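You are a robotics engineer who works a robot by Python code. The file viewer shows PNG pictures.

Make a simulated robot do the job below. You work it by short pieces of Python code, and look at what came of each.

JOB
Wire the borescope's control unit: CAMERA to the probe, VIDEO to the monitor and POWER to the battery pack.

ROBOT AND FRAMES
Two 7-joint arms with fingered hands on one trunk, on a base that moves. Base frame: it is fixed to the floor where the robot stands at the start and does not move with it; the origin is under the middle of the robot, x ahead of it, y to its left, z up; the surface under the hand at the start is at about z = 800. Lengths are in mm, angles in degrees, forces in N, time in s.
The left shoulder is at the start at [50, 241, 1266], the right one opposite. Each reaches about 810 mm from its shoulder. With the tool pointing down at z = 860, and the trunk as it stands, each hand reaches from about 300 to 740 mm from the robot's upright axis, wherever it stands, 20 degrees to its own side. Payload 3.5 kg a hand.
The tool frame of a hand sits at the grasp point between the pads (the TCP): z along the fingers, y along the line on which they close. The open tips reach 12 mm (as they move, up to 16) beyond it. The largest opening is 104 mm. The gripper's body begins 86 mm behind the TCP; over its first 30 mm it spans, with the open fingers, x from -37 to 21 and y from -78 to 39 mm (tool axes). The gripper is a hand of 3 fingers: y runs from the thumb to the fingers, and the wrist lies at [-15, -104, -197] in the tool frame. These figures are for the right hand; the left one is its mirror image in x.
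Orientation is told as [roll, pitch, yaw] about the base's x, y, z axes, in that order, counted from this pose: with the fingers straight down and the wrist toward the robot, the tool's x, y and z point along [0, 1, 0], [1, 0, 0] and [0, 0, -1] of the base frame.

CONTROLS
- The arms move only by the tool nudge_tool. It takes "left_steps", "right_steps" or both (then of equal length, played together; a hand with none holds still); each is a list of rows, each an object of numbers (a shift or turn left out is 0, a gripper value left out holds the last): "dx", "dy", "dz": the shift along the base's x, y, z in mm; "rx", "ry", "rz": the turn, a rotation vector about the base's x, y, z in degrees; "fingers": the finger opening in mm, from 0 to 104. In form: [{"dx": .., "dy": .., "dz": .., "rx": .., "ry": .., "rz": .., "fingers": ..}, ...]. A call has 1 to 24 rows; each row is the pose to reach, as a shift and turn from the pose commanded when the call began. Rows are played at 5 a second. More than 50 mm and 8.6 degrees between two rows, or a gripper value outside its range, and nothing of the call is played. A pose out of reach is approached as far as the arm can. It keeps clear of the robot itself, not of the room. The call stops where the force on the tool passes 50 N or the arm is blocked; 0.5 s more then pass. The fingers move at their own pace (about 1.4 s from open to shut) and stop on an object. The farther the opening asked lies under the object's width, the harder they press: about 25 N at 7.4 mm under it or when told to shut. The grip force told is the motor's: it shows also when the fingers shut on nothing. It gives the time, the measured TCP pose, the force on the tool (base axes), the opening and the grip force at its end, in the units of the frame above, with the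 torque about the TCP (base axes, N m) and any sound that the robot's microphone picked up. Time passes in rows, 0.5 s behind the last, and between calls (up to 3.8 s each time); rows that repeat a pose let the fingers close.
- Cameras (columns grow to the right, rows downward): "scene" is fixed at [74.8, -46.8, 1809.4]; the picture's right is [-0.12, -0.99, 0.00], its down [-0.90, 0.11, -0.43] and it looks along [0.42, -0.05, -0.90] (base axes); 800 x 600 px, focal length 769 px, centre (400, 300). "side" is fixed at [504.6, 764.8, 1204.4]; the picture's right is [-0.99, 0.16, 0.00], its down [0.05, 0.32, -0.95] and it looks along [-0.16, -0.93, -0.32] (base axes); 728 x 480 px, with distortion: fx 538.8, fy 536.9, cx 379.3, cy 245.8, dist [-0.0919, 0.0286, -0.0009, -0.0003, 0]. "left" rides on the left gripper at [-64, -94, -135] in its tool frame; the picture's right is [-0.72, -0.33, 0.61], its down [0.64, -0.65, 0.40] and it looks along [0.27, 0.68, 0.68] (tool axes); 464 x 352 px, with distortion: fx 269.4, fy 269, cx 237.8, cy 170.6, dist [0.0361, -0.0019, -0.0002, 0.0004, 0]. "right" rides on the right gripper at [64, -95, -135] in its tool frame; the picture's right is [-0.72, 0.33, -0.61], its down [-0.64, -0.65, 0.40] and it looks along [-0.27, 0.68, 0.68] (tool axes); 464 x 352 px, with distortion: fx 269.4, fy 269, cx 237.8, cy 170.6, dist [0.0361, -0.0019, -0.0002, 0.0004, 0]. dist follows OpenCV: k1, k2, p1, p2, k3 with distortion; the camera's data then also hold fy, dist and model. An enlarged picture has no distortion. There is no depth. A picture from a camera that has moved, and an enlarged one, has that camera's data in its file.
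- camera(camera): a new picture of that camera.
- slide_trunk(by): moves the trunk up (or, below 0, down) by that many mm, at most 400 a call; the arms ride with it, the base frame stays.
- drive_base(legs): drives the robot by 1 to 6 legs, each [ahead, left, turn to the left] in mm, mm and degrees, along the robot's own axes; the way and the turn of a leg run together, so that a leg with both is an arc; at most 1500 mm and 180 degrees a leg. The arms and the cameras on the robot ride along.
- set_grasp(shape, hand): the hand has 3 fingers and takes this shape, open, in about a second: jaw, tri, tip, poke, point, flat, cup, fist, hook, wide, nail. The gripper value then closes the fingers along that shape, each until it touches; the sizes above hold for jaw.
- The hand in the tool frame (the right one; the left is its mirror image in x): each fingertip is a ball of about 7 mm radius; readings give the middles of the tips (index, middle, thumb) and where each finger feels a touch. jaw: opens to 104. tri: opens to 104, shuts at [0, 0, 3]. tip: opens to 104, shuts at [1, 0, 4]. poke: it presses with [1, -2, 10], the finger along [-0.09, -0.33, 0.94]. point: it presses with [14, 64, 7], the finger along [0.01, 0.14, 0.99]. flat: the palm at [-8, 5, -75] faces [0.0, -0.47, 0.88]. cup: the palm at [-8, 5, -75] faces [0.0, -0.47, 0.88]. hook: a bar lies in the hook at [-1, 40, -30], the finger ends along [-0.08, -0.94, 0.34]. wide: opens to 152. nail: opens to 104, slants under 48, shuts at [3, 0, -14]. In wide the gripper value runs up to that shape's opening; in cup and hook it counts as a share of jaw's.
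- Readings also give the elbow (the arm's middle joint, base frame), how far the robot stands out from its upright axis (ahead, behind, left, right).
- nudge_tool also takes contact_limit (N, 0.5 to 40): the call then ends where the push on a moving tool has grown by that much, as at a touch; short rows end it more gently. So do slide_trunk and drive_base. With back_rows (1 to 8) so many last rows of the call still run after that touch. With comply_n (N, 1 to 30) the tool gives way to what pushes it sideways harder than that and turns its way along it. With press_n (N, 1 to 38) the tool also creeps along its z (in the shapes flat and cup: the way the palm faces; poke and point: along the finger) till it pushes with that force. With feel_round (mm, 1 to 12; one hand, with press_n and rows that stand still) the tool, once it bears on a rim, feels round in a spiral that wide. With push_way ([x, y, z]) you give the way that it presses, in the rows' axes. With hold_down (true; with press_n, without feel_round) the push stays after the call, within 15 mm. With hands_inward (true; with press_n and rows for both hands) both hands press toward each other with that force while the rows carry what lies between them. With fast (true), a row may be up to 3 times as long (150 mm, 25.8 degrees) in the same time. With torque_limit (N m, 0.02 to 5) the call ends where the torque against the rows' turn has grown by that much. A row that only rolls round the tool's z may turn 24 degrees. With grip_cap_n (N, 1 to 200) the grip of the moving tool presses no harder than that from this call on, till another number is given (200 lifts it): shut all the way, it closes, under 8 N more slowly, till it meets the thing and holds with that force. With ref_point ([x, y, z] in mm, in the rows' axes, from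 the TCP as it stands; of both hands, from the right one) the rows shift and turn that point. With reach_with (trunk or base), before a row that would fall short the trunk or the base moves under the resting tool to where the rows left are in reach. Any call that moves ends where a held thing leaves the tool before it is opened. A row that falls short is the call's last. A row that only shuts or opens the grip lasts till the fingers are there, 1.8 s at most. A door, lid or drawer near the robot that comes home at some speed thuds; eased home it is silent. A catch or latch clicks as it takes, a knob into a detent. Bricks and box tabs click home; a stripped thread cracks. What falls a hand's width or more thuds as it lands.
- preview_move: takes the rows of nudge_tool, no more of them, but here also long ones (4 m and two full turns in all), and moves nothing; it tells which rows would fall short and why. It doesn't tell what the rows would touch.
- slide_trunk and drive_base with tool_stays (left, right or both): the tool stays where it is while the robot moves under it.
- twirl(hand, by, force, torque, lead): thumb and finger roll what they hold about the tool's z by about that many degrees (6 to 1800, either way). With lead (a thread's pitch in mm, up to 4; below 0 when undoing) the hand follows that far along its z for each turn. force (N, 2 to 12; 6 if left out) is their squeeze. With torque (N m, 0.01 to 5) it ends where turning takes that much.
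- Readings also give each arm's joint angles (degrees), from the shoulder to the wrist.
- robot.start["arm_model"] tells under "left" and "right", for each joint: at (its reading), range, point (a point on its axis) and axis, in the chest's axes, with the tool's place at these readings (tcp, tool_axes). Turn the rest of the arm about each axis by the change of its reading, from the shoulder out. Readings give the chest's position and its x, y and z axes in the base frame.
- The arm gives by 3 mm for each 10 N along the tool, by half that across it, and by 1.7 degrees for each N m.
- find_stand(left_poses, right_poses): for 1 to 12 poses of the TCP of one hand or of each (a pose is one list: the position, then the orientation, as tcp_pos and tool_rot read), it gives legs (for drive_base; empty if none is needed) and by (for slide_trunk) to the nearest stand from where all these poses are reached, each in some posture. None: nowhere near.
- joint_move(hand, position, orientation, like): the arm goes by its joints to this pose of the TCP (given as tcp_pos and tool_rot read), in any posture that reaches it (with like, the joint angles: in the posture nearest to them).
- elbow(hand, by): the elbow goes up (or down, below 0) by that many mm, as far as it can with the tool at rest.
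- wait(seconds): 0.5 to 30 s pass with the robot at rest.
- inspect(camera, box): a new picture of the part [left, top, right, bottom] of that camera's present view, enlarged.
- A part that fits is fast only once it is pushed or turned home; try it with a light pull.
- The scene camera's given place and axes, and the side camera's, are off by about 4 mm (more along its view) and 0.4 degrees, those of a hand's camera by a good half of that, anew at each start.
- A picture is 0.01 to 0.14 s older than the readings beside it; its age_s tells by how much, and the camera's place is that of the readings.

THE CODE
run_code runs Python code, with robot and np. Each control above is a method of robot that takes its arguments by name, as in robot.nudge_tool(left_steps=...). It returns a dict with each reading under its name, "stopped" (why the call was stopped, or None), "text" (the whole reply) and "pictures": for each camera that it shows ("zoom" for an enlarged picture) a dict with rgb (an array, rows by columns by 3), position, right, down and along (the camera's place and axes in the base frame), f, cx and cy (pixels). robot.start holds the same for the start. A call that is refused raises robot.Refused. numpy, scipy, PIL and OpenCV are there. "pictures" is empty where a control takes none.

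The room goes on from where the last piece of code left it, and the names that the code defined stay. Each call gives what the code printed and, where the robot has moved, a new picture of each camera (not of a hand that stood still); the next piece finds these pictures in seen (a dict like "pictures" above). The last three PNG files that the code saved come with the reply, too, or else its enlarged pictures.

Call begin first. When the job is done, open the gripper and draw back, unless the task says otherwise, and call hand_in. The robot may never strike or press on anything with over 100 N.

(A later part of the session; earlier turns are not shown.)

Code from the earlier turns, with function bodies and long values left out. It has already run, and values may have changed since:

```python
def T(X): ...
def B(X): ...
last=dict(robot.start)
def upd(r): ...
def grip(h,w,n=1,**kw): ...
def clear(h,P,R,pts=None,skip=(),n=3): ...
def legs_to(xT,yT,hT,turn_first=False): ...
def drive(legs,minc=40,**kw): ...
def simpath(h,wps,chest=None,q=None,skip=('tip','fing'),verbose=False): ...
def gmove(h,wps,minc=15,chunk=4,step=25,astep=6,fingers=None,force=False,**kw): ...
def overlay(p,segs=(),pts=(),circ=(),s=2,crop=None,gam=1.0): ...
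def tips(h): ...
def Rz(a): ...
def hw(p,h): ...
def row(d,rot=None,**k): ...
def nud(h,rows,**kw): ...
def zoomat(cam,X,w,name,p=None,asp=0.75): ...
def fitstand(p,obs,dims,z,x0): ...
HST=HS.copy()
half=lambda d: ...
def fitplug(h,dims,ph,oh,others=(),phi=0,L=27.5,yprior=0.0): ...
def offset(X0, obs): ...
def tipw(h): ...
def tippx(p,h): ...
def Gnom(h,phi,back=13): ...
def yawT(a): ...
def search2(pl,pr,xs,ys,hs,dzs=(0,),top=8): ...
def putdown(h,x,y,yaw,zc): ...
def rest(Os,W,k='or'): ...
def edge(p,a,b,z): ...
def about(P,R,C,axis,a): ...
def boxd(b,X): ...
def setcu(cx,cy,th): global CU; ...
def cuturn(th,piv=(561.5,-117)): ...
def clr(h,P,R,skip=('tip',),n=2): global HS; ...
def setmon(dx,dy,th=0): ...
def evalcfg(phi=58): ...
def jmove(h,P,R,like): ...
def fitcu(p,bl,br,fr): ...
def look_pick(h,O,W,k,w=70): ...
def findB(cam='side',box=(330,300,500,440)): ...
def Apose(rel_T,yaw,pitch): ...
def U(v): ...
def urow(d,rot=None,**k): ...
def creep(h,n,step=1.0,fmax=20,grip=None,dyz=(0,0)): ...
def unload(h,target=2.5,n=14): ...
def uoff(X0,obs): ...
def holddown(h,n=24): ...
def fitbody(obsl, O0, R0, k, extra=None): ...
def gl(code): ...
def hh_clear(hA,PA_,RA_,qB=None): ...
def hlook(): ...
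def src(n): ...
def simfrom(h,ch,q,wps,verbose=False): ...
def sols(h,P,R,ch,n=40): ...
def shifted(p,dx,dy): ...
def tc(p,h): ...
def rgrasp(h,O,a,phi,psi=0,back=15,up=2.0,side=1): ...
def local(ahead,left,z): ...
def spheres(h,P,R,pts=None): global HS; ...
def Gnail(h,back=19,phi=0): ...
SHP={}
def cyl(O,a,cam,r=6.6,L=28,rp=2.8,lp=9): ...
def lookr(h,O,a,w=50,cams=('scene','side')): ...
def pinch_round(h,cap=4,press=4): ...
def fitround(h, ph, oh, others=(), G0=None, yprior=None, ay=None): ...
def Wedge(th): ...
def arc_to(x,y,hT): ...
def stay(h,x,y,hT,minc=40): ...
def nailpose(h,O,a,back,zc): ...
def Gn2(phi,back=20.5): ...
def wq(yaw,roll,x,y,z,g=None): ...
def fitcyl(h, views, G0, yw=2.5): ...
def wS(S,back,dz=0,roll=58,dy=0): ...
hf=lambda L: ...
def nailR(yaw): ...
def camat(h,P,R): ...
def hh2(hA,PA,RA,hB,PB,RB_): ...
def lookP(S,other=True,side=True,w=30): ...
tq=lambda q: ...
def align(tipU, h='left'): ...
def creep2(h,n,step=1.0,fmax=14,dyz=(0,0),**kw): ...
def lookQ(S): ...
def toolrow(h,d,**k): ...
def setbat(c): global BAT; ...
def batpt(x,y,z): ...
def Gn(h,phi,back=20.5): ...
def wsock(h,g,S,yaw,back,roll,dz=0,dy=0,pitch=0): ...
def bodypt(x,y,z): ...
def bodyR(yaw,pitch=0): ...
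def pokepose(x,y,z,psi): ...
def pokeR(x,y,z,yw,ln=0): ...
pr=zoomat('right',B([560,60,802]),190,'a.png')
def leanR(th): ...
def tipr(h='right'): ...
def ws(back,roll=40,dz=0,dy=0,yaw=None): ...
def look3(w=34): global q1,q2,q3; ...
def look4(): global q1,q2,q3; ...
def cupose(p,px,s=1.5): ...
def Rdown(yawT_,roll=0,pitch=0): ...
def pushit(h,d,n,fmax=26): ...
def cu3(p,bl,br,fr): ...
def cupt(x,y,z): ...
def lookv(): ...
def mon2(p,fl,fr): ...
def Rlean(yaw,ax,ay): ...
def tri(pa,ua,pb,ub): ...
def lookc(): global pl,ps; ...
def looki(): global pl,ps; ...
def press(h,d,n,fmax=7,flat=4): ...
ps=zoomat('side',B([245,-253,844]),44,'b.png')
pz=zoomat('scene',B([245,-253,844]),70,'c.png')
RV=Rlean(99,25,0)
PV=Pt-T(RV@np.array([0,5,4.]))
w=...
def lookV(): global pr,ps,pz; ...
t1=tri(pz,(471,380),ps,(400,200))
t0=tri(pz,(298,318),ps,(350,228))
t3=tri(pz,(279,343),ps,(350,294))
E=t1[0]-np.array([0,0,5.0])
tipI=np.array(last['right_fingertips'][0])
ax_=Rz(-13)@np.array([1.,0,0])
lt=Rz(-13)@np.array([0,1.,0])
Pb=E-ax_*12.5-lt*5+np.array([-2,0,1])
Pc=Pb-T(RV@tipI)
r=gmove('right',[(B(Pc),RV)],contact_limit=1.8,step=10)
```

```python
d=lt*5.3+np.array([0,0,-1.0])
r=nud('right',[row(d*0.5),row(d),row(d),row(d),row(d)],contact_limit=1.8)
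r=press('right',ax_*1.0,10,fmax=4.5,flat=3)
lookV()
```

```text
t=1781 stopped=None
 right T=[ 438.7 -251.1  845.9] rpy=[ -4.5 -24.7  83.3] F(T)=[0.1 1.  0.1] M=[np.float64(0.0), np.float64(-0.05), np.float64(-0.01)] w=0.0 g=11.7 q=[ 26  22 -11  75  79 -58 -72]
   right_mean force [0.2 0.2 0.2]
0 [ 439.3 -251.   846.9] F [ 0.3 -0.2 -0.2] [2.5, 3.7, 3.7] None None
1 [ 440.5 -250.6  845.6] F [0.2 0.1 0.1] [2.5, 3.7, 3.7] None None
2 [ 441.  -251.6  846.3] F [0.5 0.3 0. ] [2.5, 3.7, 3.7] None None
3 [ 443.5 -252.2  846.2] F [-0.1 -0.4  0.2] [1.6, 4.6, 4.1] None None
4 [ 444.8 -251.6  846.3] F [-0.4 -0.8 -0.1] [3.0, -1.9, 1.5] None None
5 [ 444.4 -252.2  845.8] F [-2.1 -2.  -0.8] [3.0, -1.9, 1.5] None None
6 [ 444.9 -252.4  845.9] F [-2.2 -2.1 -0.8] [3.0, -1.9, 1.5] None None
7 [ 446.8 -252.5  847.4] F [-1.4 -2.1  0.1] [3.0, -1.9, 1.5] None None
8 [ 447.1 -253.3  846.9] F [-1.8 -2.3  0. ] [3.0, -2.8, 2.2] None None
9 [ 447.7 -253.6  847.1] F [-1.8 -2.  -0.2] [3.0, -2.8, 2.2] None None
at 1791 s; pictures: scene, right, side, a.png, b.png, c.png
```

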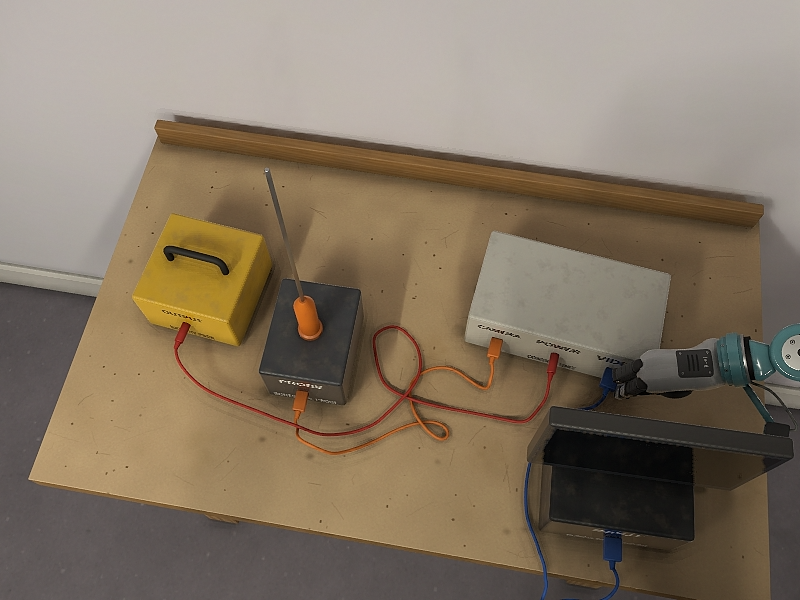

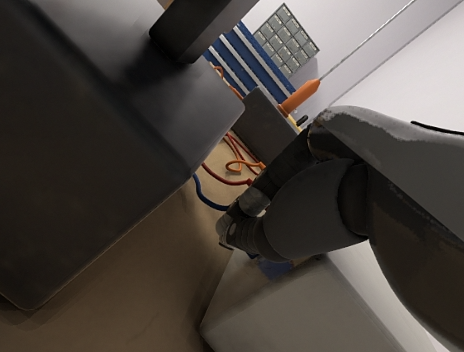

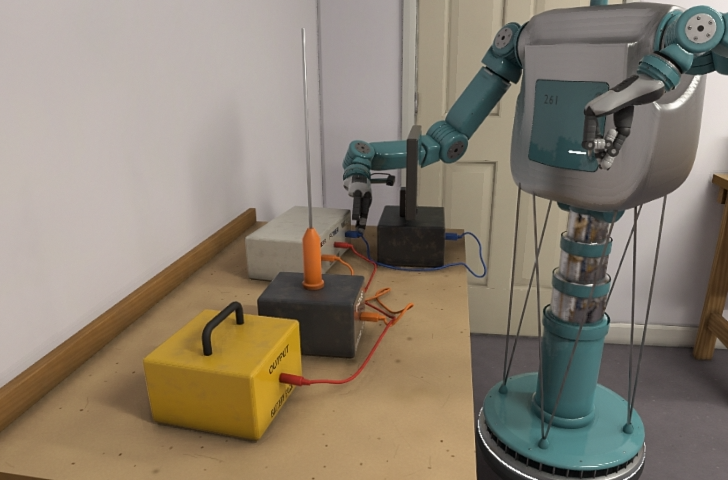

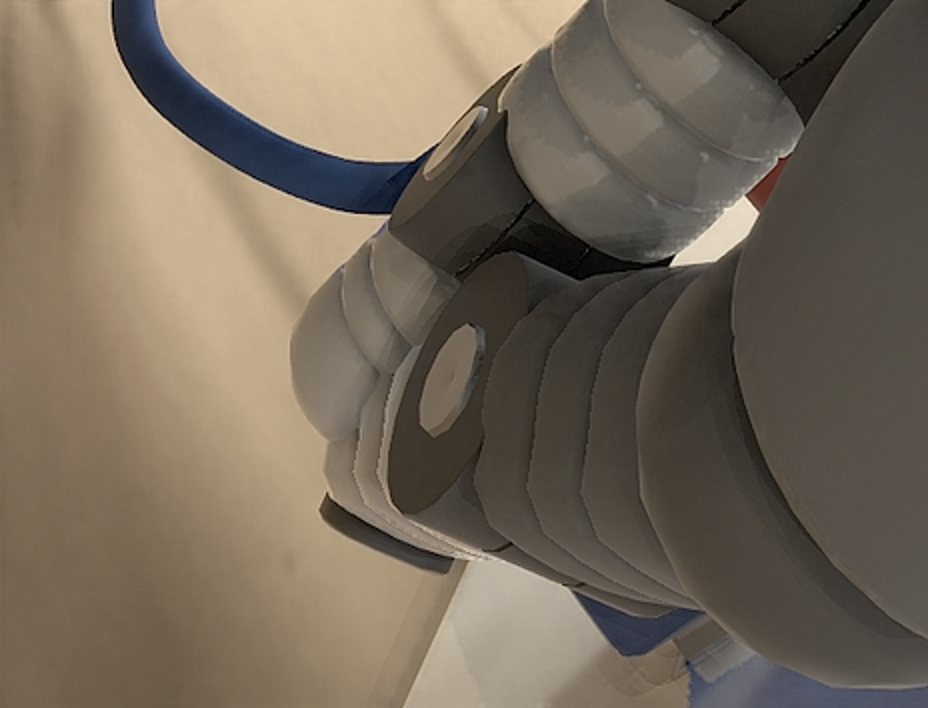

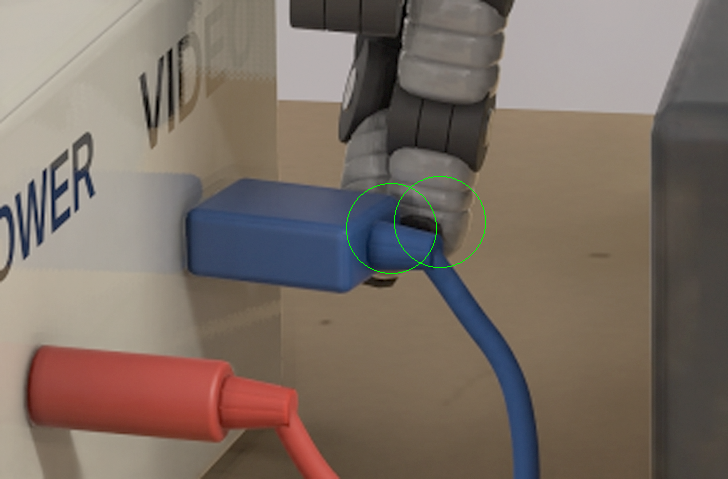

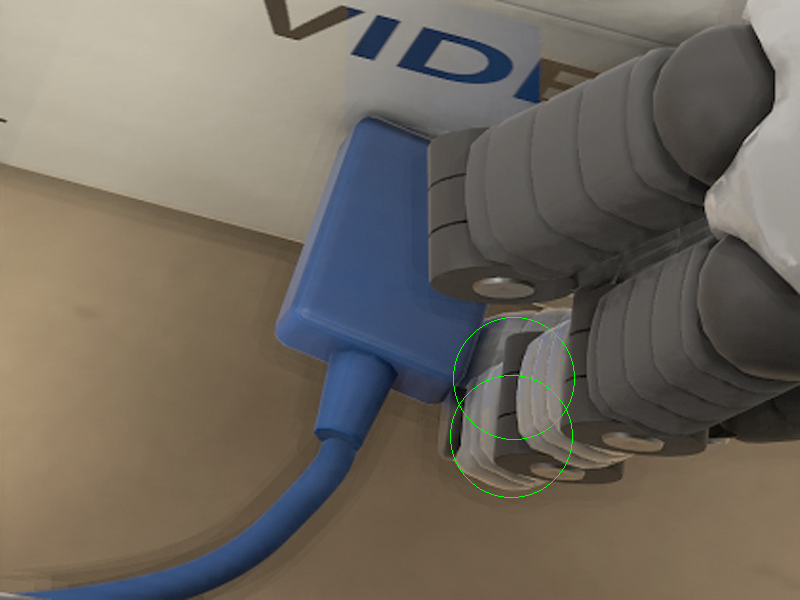

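```python
r=nud('right',[row(-ax_*4-lt*2),row(-ax_*8-lt*6),row(-ax_*10-lt*10+[0,0,8]),row(-ax_*9-lt*12+[0,0,25]),row(-ax_*6-lt*12+[0,0,35])])
Pg=np.array([458.0,-240.8,844.5])
for yw in (88,94,100):
  for ax in (12,18):
    for ay in (-5,-10,-15):
        Rr=Rlean(yw,ax,ay); Pc=Pg-T(Rr@np.array([0,0,3.7]))
        print(yw,ax,ay,[c for c in clear('right',B(Pc),Rr,None,n=9) if 'blv' not in c[0]][:4])
print(HST)
```

```text
t=1794 stopped=None
 right T=[ 440.8 -264.2  883.2] rpy=[ -4.4 -24.6  83.3] F(T)=[ 1.2 -0.1  0.3] M=[np.float64(0.02), np.float64(-0.01), np.float64(0.01)] w=0.0 g=11.7 q=[ 25  25 -10  83  79 -61 -65]
88 12 -5 [('fing/cu', 3), ('cam/screen', 10), ('tip/cu', 12), ('hand/cu', 33)]
88 12 -10 [('cam/screen', 0), ('fing/cu', 6), ('tip/cu', 12), ('fing/mon', 30)]
88 12 -15 [('cam/screen', -10), ('fing/cu', 10), ('tip/cu', 12), ('wrist/screen', 20)]
88 18 -5 [('fing/cu', 2), ('cam/screen', 11), ('tip/cu', 12), ('hand/cu', 30)]
88 18 -10 [('cam/screen', 3), ('fing/cu', 6), ('tip/cu', 12), ('fing/mon', 30)]
88 18 -15 [('cam/screen', -5), ('fing/cu', 10), ('tip/cu', 12), ('fing/mon', 25)]
94 12 -5 [('fing/cu', 4), ('tip/cu', 11), ('cam/screen', 21), ('hand/cu', 33)]
94 12 -10 [('fing/cu', 8), ('cam/screen', 11), ('tip/cu', 11), ('fing/mon', 27)]
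94 12 -15 [('cam/screen', 2), ('tip/cu', 11), ('fing/cu', 12), ('fing/mon', 21)]
94 18 -5 [('fing/cu', 3), ('tip/cu', 11), ('cam/screen', 24), ('hand/cu', 29)]
94 18 -10 [('fing/cu', 7), ('tip/cu', 11), ('cam/screen', 16), ('fing/mon', 27)]
94 18 -15 [('cam/screen', 8), ('fing/cu', 11), ('tip/cu', 11), ('fing/mon', 22)]
100 12 -5 [('fing/cu', 3), ('tip/cu', 10), ('fing/mon', 30), ('hand/cu', 32)]
100 12 -10 [('fing/cu', 7), ('tip/cu', 10), ('cam/screen', 24), ('fing/mon', 24)]
100 12 -15 [('tip/cu', 10), ('fing/cu', 10), ('cam/screen', 14), ('fing/mon', 18)]
100 18 -5 [('fing/cu', 2), ('tip/cu', 10), ('hand/cu', 29), ('fing/mon', 30)]
100 18 -10 [('fing/cu', 5), ('tip/cu', 10), ('fing/mon', 24), ('cam/screen', 27)]
100 18 -15 [('fing/cu', 9), ('tip/cu', 10), ('fing/mon', 19), ('cam/screen', 20)]
[[   1.     8.5    4.3    7. ]
 [  -8.4   -2.4  -59.     7. ]
 [   0.    -9.5    2.5    7. ]
 [   3.    18.   -10.     8.5]
 [ -10.    -2.   -40.     8.5]
 [   7.    29.   -33.     9. ]
 [ -13.    22.   -32.     9. ]
 [  10.    31.   -57.     9. ]
 [ -16.    32.   -57.     9. ]
 [  13.    31.   -82.    11. ]
 [ -18.    31.   -82.    11. ]
 [   0.   -17.6  -18.7    9. ]
 [   0.   -31.   -48.    11. ]
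 [   0.   -30.   -75.    15. ]
 [   0.     0.   -95.    24. ]
 [  -5.   -35.  -110.    30. ]
 [ -15.   -55.  -131.    42. ]
 [  64.   -95.  -135.    22. ]
 [  40.   -85.  -140.    14. ]
 [  70.  -108.  -148.    18. ]]
at 1795 s; pictures: scene, right, side
```

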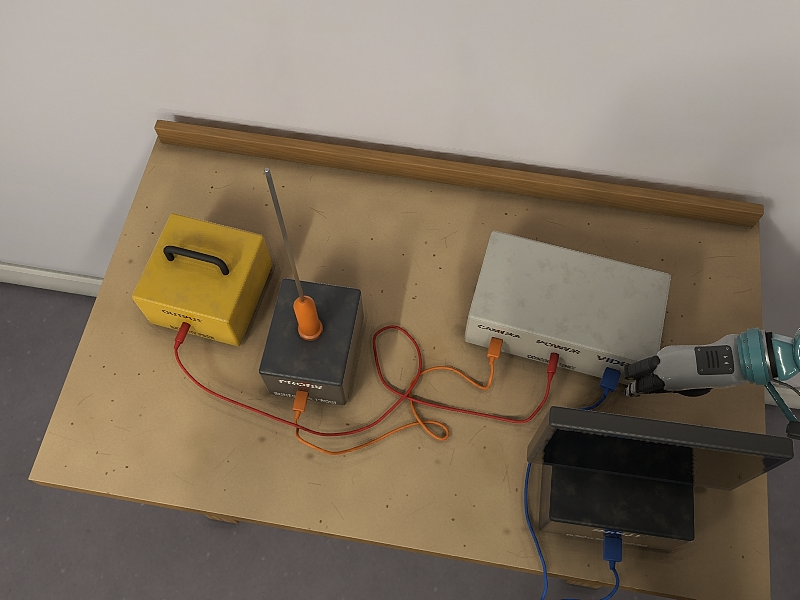

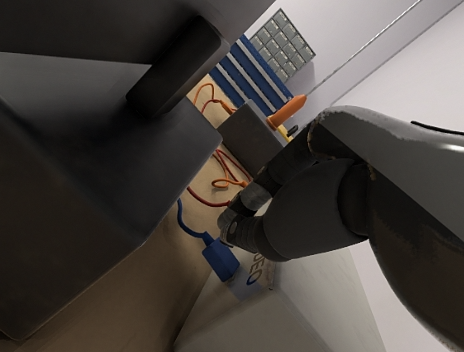

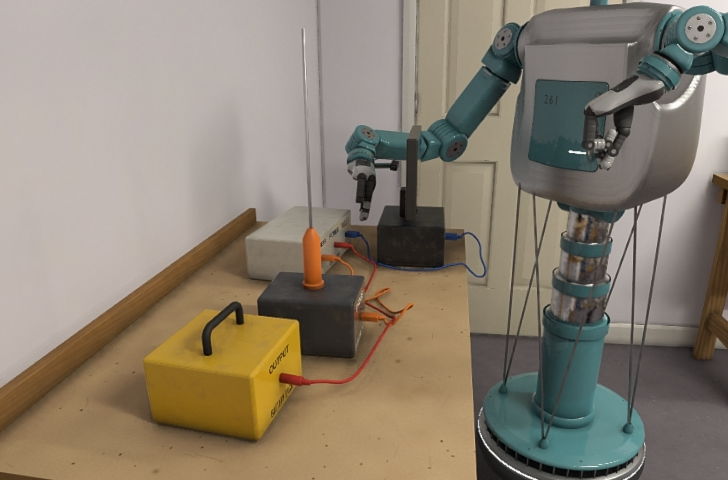

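```python
RG=Rlean(96,18,-11); zg=T(RG[:,2])
Pg=np.array([457.8,-241.8,845.0]); PG=Pg-3.7*zg
w=[(B(PG-32*zg),RG),(B(PG-16*zg),RG)]
print(simpath('right',w+[(B(PG),RG)],verbose=True))
r=gmove('right',w,contact_limit=2,step=10,astep=3,fingers=36,minc=12)
print(last['right_fingertips'])
lookV()
```

```text
[ 444.3 -260.4  881.6] [ 25  26 -12  85  73 -59 -62] 0 ('cam/screen', 27) ('fing/cu', 18) [ 267.4 -628.4 1003.9]
[ 447.8 -256.6  880. ] [ 25  26 -14  87  68 -58 -59] 0 ('cam/screen', 19) ('fing/cu', 16) [ 268.1 -626.9 1004.3]
[ 451.3 -252.8  878.3] [ 26  25 -16  88  62 -57 -56] 0 ('cam/screen', 13) ('fing/cu', 14) [ 268.5 -624.2 1004.4]
[ 454.2 -247.9  863.4] [ 26  24 -16  84  63 -55 -59] 0 ('cam/screen', 15) ('tip/blv', 2) [ 267.1 -617.2 1003.1]
[ 457.1 -242.9  848.5] [ 27  23 -17  80  64 -53 -62] 0 ('cam/screen', 18) ('tip/blv', -9) [ 266.1 -609.5 1002.3]
(('cam/screen', 13), ('tip/blv', -9), np.float64(0.0), array([ 27,  23, -17,  80,  64, -53, -62]))
sim (('cam/screen', 13), ('tip/blv', 2), np.float64(0.0), array([ 26,  24, -16,  84,  63, -55, -59]))
t=1800 stopped=None
 right T=[ 452.3 -247.4  863.5] rpy=[-13.3 -16.3  83.3] F(T)=[ 0.4 -0.4 -0.1] M=[np.float64(0.02), np.float64(-0.03), np.float64(0.0)] w=36.4 g=0.0 q=[ 26  24 -16  84  63 -55 -59]
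 clear [('tip/blv', 1), ('fing/cu', 13), ('cam/screen', 14)] elbow [ 265.2 -620.8 1002.4]
[[0.3, 25.3, 3.8], [-9.7, -4.0, -47.8], [-0.1, -26.2, 2.8]]
at 1801 s; pictures: scene, right, side, a.png, b.png, c.png
```

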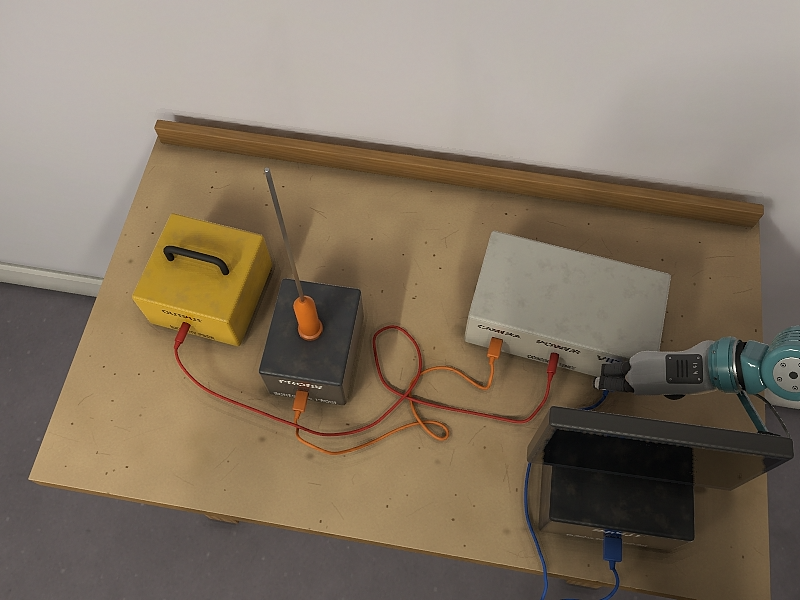

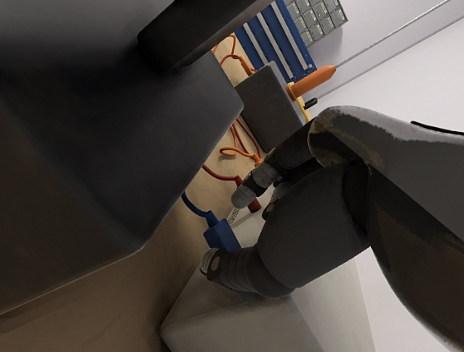

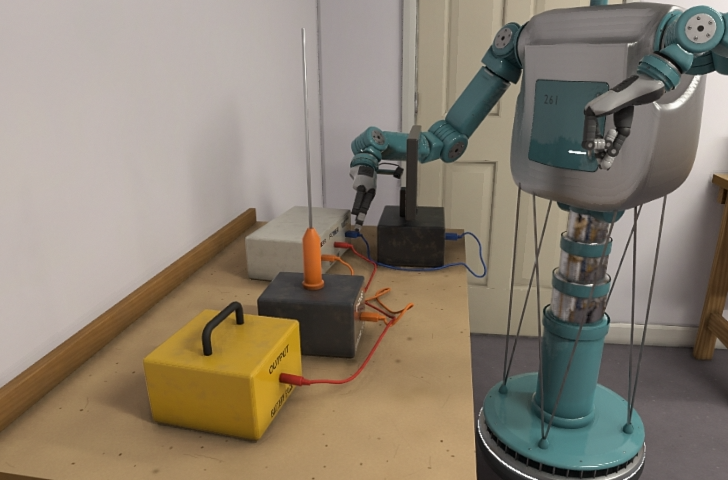

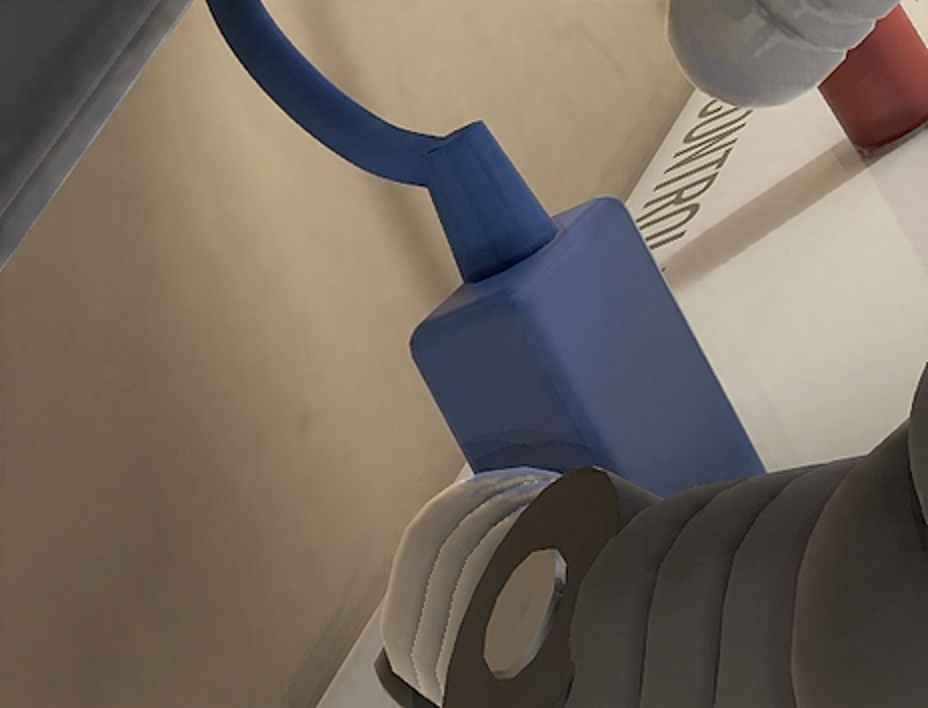

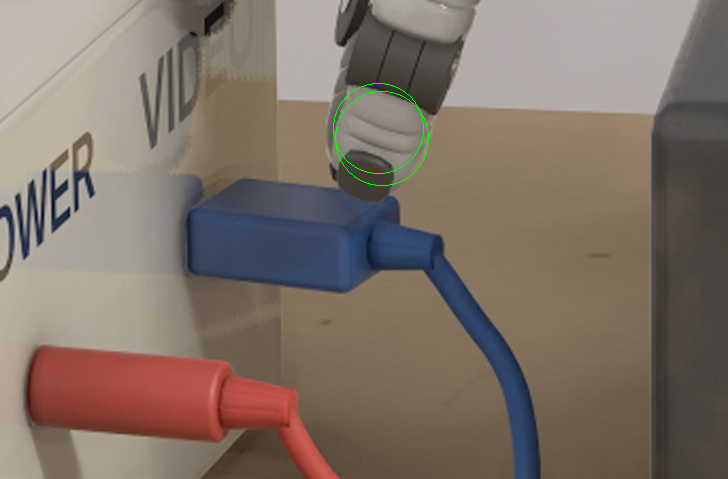

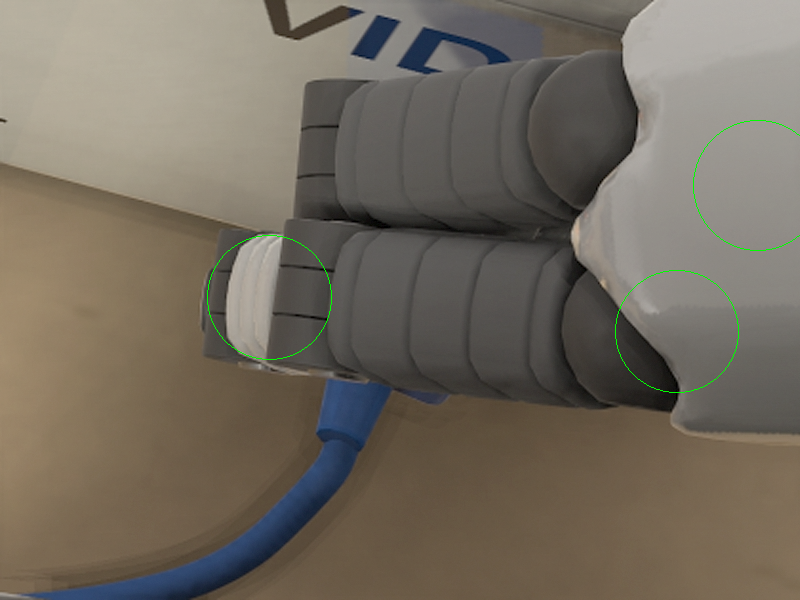

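```python
r=gmove('right',[(B(PG+[1.5,0,0]),RG)],contact_limit=1.8,step=5,fingers=36,minc=12)
if r is not None:
    r=grip('right',0,3,grip_cap_n=4)
    print(r['right_width'],r['right_gripper_force'],T(r['right_tcp_pos']),T(r['right_mean force']),r['right_fingertips'],r.get('right_touch'),r.get('heard'))
lookV()
```

```text
sim (('cam/screen', 20), ('tip/blv', -9), np.float64(0.0), array([ 27,  23, -17,  80,  64, -53, -63]))
t=1804 stopped=None
 right T=[ 458.9 -242.9  847.2] rpy=[-13.3 -16.3  82.8] F(T)=[-0.1 -0.3 -0.4] M=[np.float64(0.03), np.float64(0.01), np.float64(0.03)] w=36.4 g=0.0 q=[ 27  23 -17  80  64 -53 -63]
 clear [('tip/blv', -9), ('fing/blv', 2), ('fing/cu', 6)] elbow [ 265.8 -605.9 1003.9]
21.9 3.5 [ 459.  -243.1  847.1] [-0.1  0.1 -0. ] [[-0.4, 15.9, 3.9], [-8.1, -2.5, -52.7], [1.0, -17.9, 2.4]] [[1.5, 12.5, 2.0], None, [-1.4, -14.1, 3.4]] None
at 1808 s; pictures: scene, right, side, a.png, b.png, c.png
```

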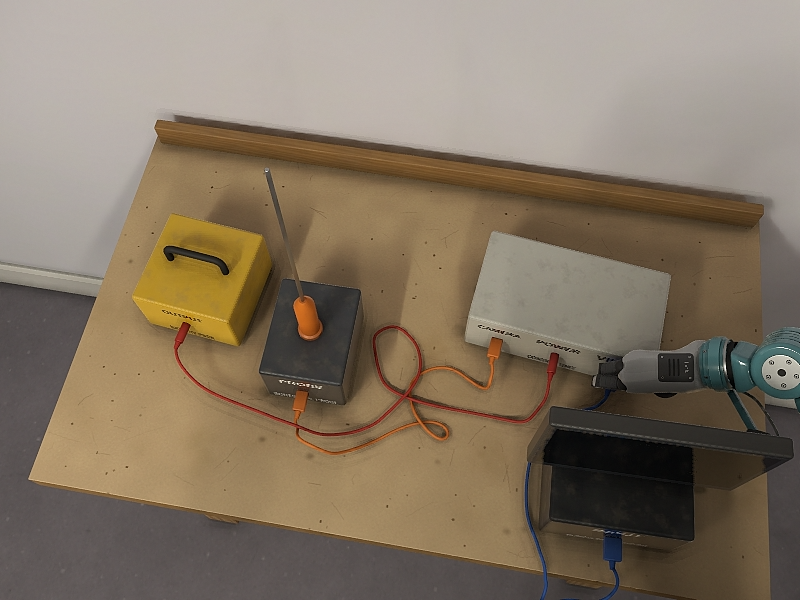

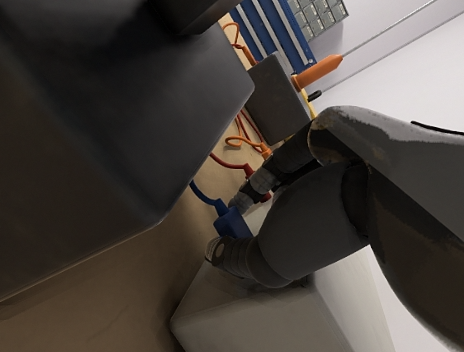

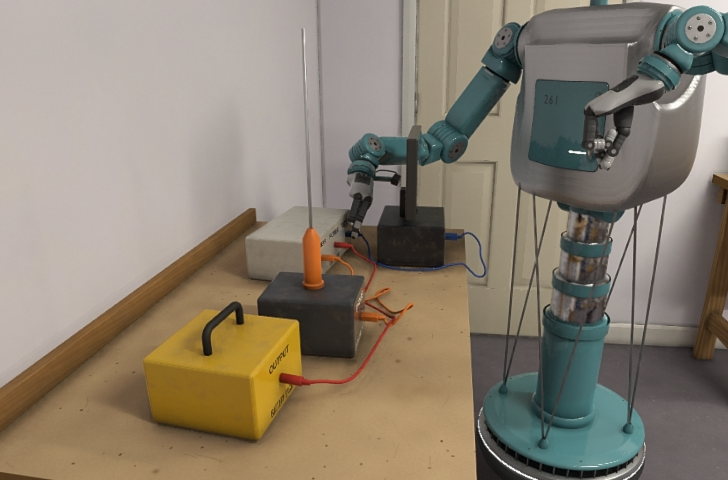

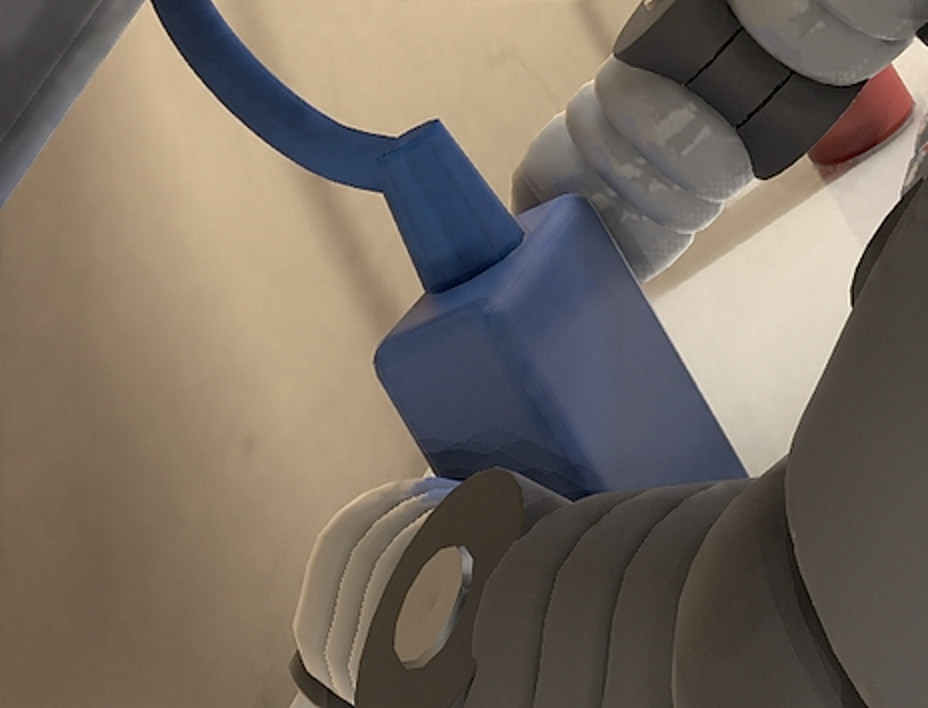

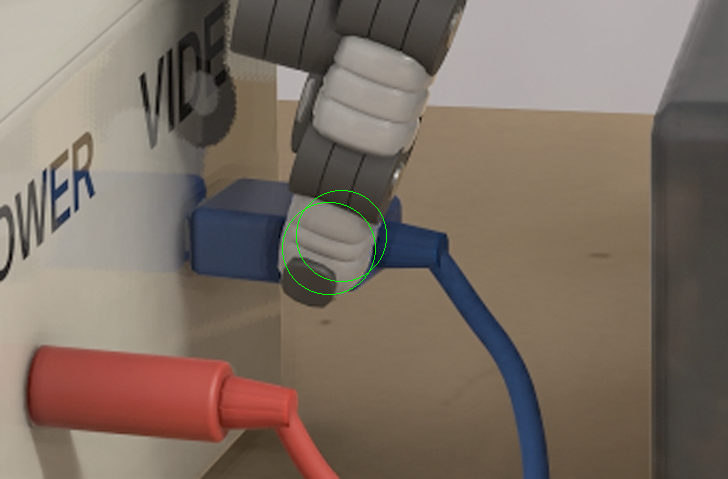

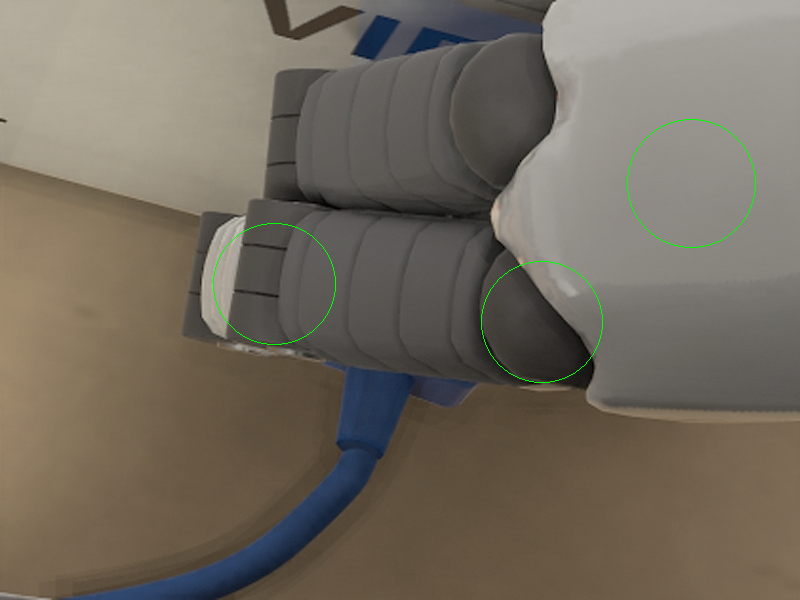

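```python
for c in (7,10):
    r=grip('right',0,3,grip_cap_n=c); print(c,r['right_width'],r['right_gripper_force'],T(r['right_mean force']),r['right_fingertips'],r.get('right_touch'),r.get('heard'))
axc=Rz(-7.2)@np.array([1.,0,0]); ltc=Rz(-7.2)@np.array([0,1.,0])
r=press('right',axc*0.8-ltc*0.15,7,fmax=5.5,flat=3)
lookV()
```

```text
7 22.4 6.3 [ 0.4 -0.8  0. ] [[-0.4, 15.9, 3.9], [-7.7, -1.6, -58.5], [1.4, -16.8, 1.6]] [[1.8, 12.4, 1.8], None, [-0.3, -11.9, 4.1]] None
10 19.4 10.2 [ 0.3 -0.6 -0.3] [[-0.2, 16.0, 4.4], [-7.8, -3.2, -58.4], [0.6, -16.8, 2.9]] [[0.8, 12.1, 2.6], None, [-0.2, -11.5, 3.4]] None
0 [ 459.5 -243.3  847.6] F [-1.  -0.8 -0.1] [-0.2, 16.0, 4.4] [[2.3, 11.7, 3.1], None, [-0.7, -12.4, 3.9]] None
1 [ 459.6 -243.2  847.6] F [-1.6 -0.5  0. ] [-0.2, 16.0, 4.4] [[2.6, 11.7, 3.1], None, [0.4, -11.8, 4.4]] None
2 [ 460.  -243.8  846.1] F [-3.9  0.4  0.1] [1.3, 16.5, 4.4] [[2.2, 12.6, 2.9], None, [0.6, -12.6, 4.4]] None
3 [ 460.4 -243.7  845.9] F [-3.9 -0.9 -0.3] [1.3, 16.5, 4.4] [[1.1, 12.1, 2.3], None, [1.2, -11.7, 4.2]] None
4 [ 462.  -243.4  846.5] F [-5.8  0.   0.1] [1.3, 16.5, 4.4] [[1.8, 12.1, 2.6], None, [0.6, -12.1, 3.5]] None
at 1816 s; pictures: scene, side, a.png, b.png, c.png
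```

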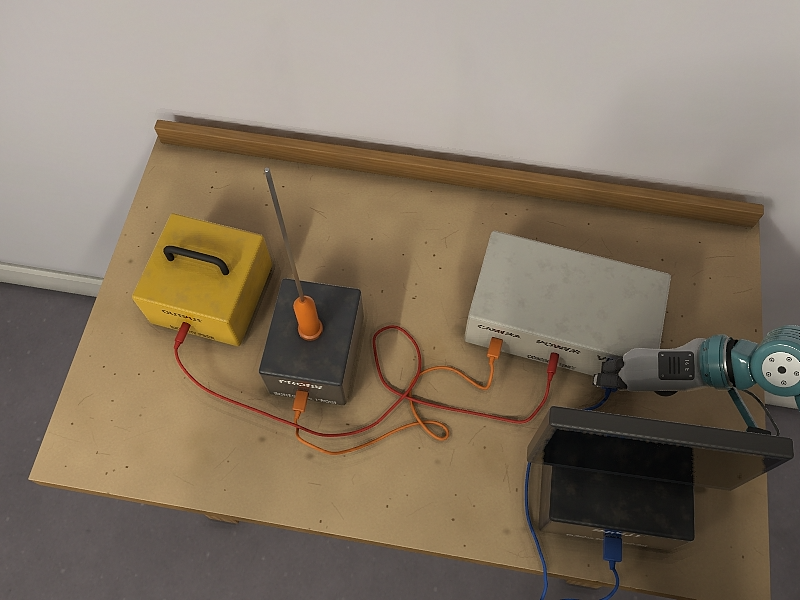

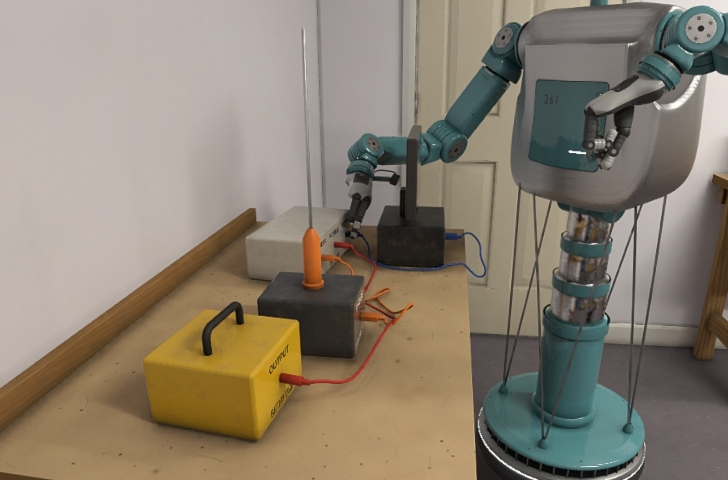

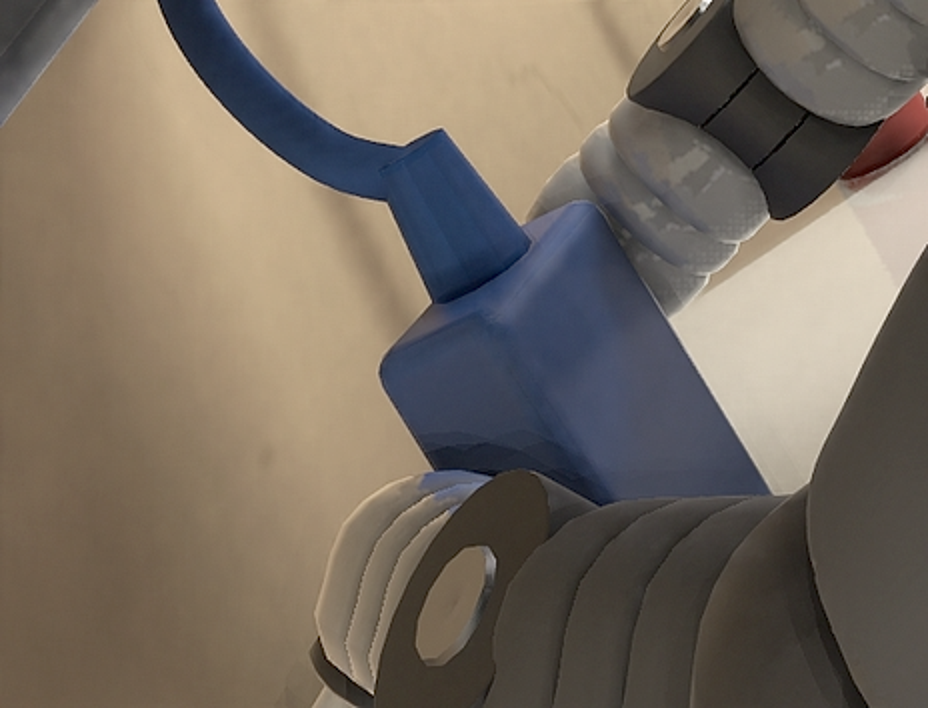

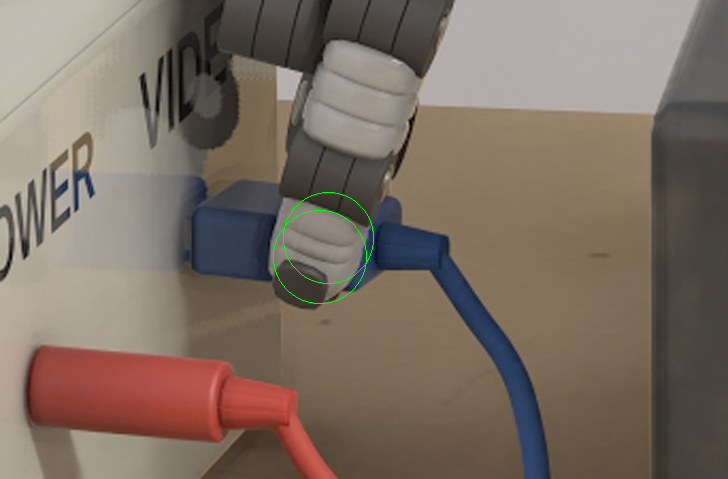

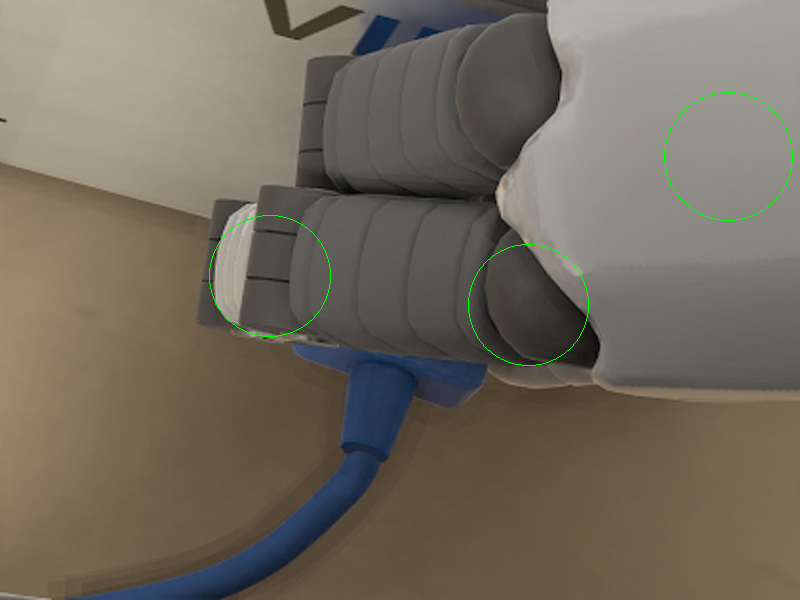

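```python
for c in (14,19):
    r=grip('right',0,3,grip_cap_n=c); print(c,r['right_width'],r['right_gripper_force'],T(r['right_mean force']),r['right_fingertips'],r.get('right_touch'),r.get('heard'))
r=press('right',axc*0.8-ltc*0.15,8,fmax=10.8,flat=3)
lookV()
```

```text
14 20.1 14.1 [-6.3 -0.8 -0.1] [[-0.4, 15.7, 4.4], [-7.8, -3.2, -58.4], [1.8, -15.7, 2.1]] [[1.3, 12.3, 1.8], None, [0.8, -12.2, 3.9]] None
19 19.6 19.1 [-6.1 -1.2  0.2] [[-0.8, 15.2, 3.4], [-7.8, -3.2, -58.4], [1.8, -15.7, 2.1]] [[1.3, 12.3, 3.5], None, [1.2, -11.5, 3.9]] None
0 [ 461.7 -244.   846.5] F [-6.7 -0.8 -0.1] [1.2, 16.0, 4.5] [[0.6, 12.1, 2.8], None, [1.2, -11.2, 3.0]] None
1 [ 461.2 -245.8  846.6] F [-5.5 -3.4  1. ] [1.7, 13.2, 3.7] [[1.8, 9.1, 2.3], None, [-0.2, -12.8, 4.0]] None
at 1823 s; pictures: scene, side, a.png, b.png, c.png
```

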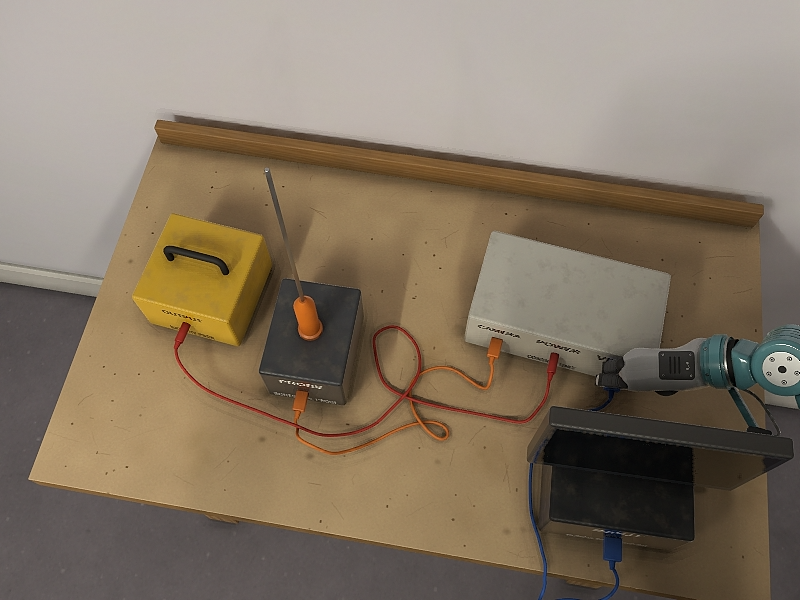

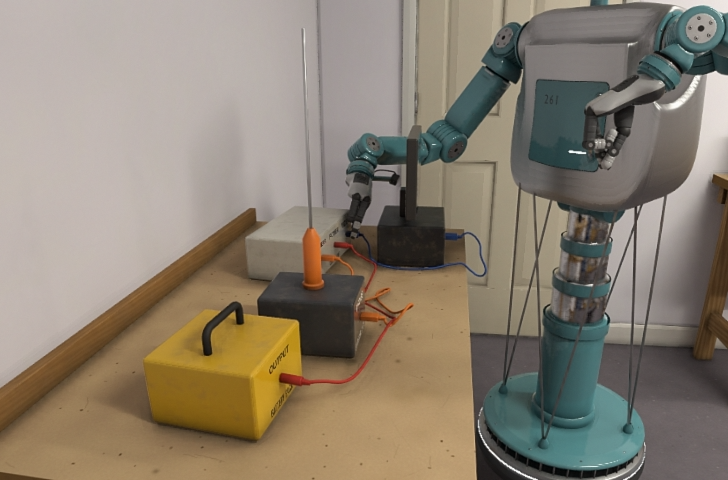

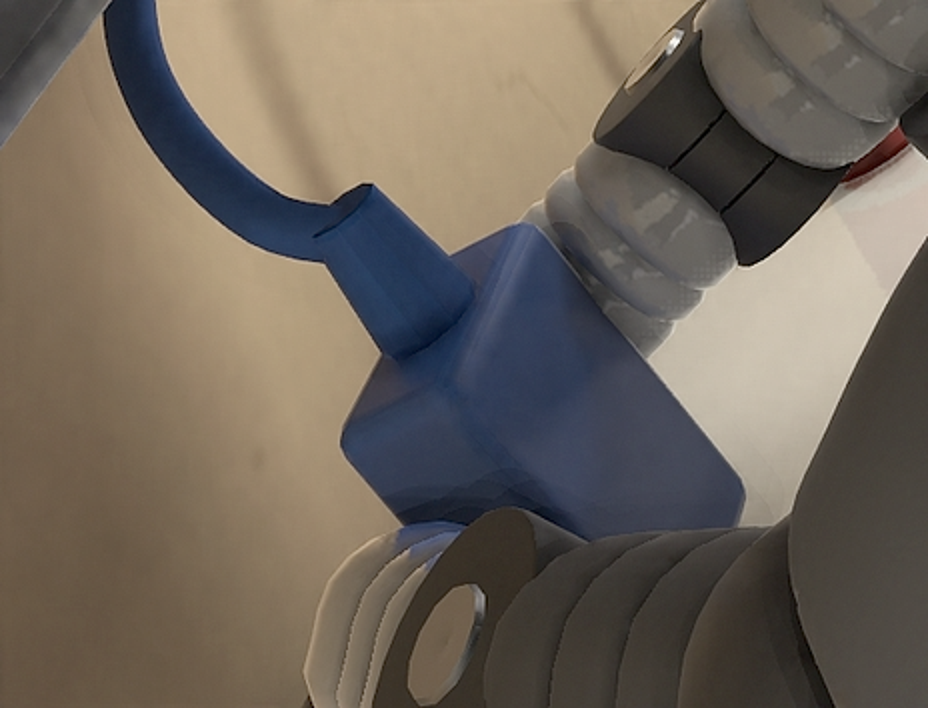

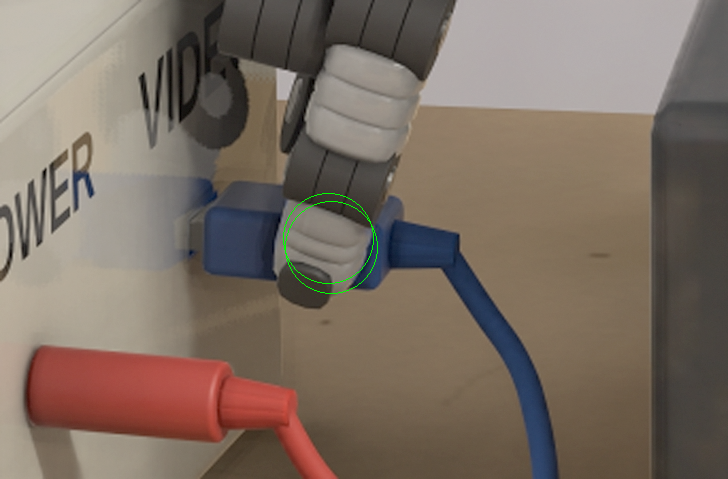

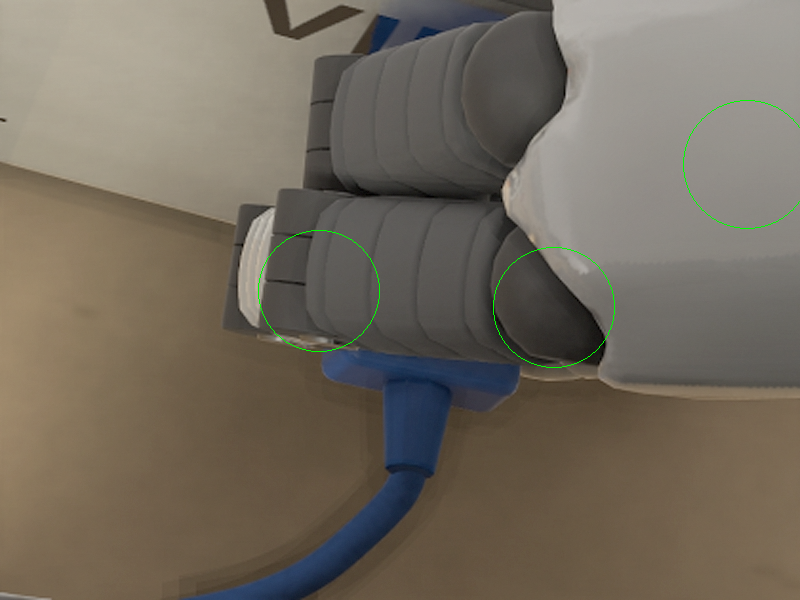

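```python
r=upd(robot.nudge_tool(right_steps=[row(-axc*1.5+ltc*0.8,fingers=0)]*4,grip_cap_n=6)); print(T(r['right_tcp_pos']),T(r['right_mean force']),r['right_gripper_force'],r['right_fingertips'],r.get('heard'))
for i in range(4):
    F=T(r['right_mean force'])
    if F@axc>-2.0: break
    r=upd(robot.nudge_tool(right_steps=[row(-axc*0.9+ltc*0.6,fingers=0)]*3)); print(T(r['right_tcp_pos']),T(r['right_mean force']),r['right_fingertips'],r.get('heard'))
lookV()
```

```text
[ 461.8 -244.6  846. ] [-4.9 -3.   0.7] 6.2 [[1.2, 14.3, 3.8], [-7.8, -3.2, -58.4], [2.1, -17.2, 3.1]] None
[ 462.8 -243.7  845.4] [-3.6 -3.6  0.3] [[0.2, 15.7, 3.7], [-7.8, -3.2, -58.4], [3.1, -17.8, 3.1]] None
[ 462.7 -243.4  845.7] [-2.9 -3.8  0.1] [[-0.2, 15.4, 2.9], [-7.8, -3.2, -58.4], [3.1, -17.8, 3.1]] None
[ 460.4 -243.2  846.4] [-2.  -4.5  0.8] [[-0.2, 15.4, 2.9], [-7.8, -3.2, -58.4], [3.1, -17.8, 3.1]] None
at 1830 s; pictures: scene, side, a.png, b.png, c.png
```

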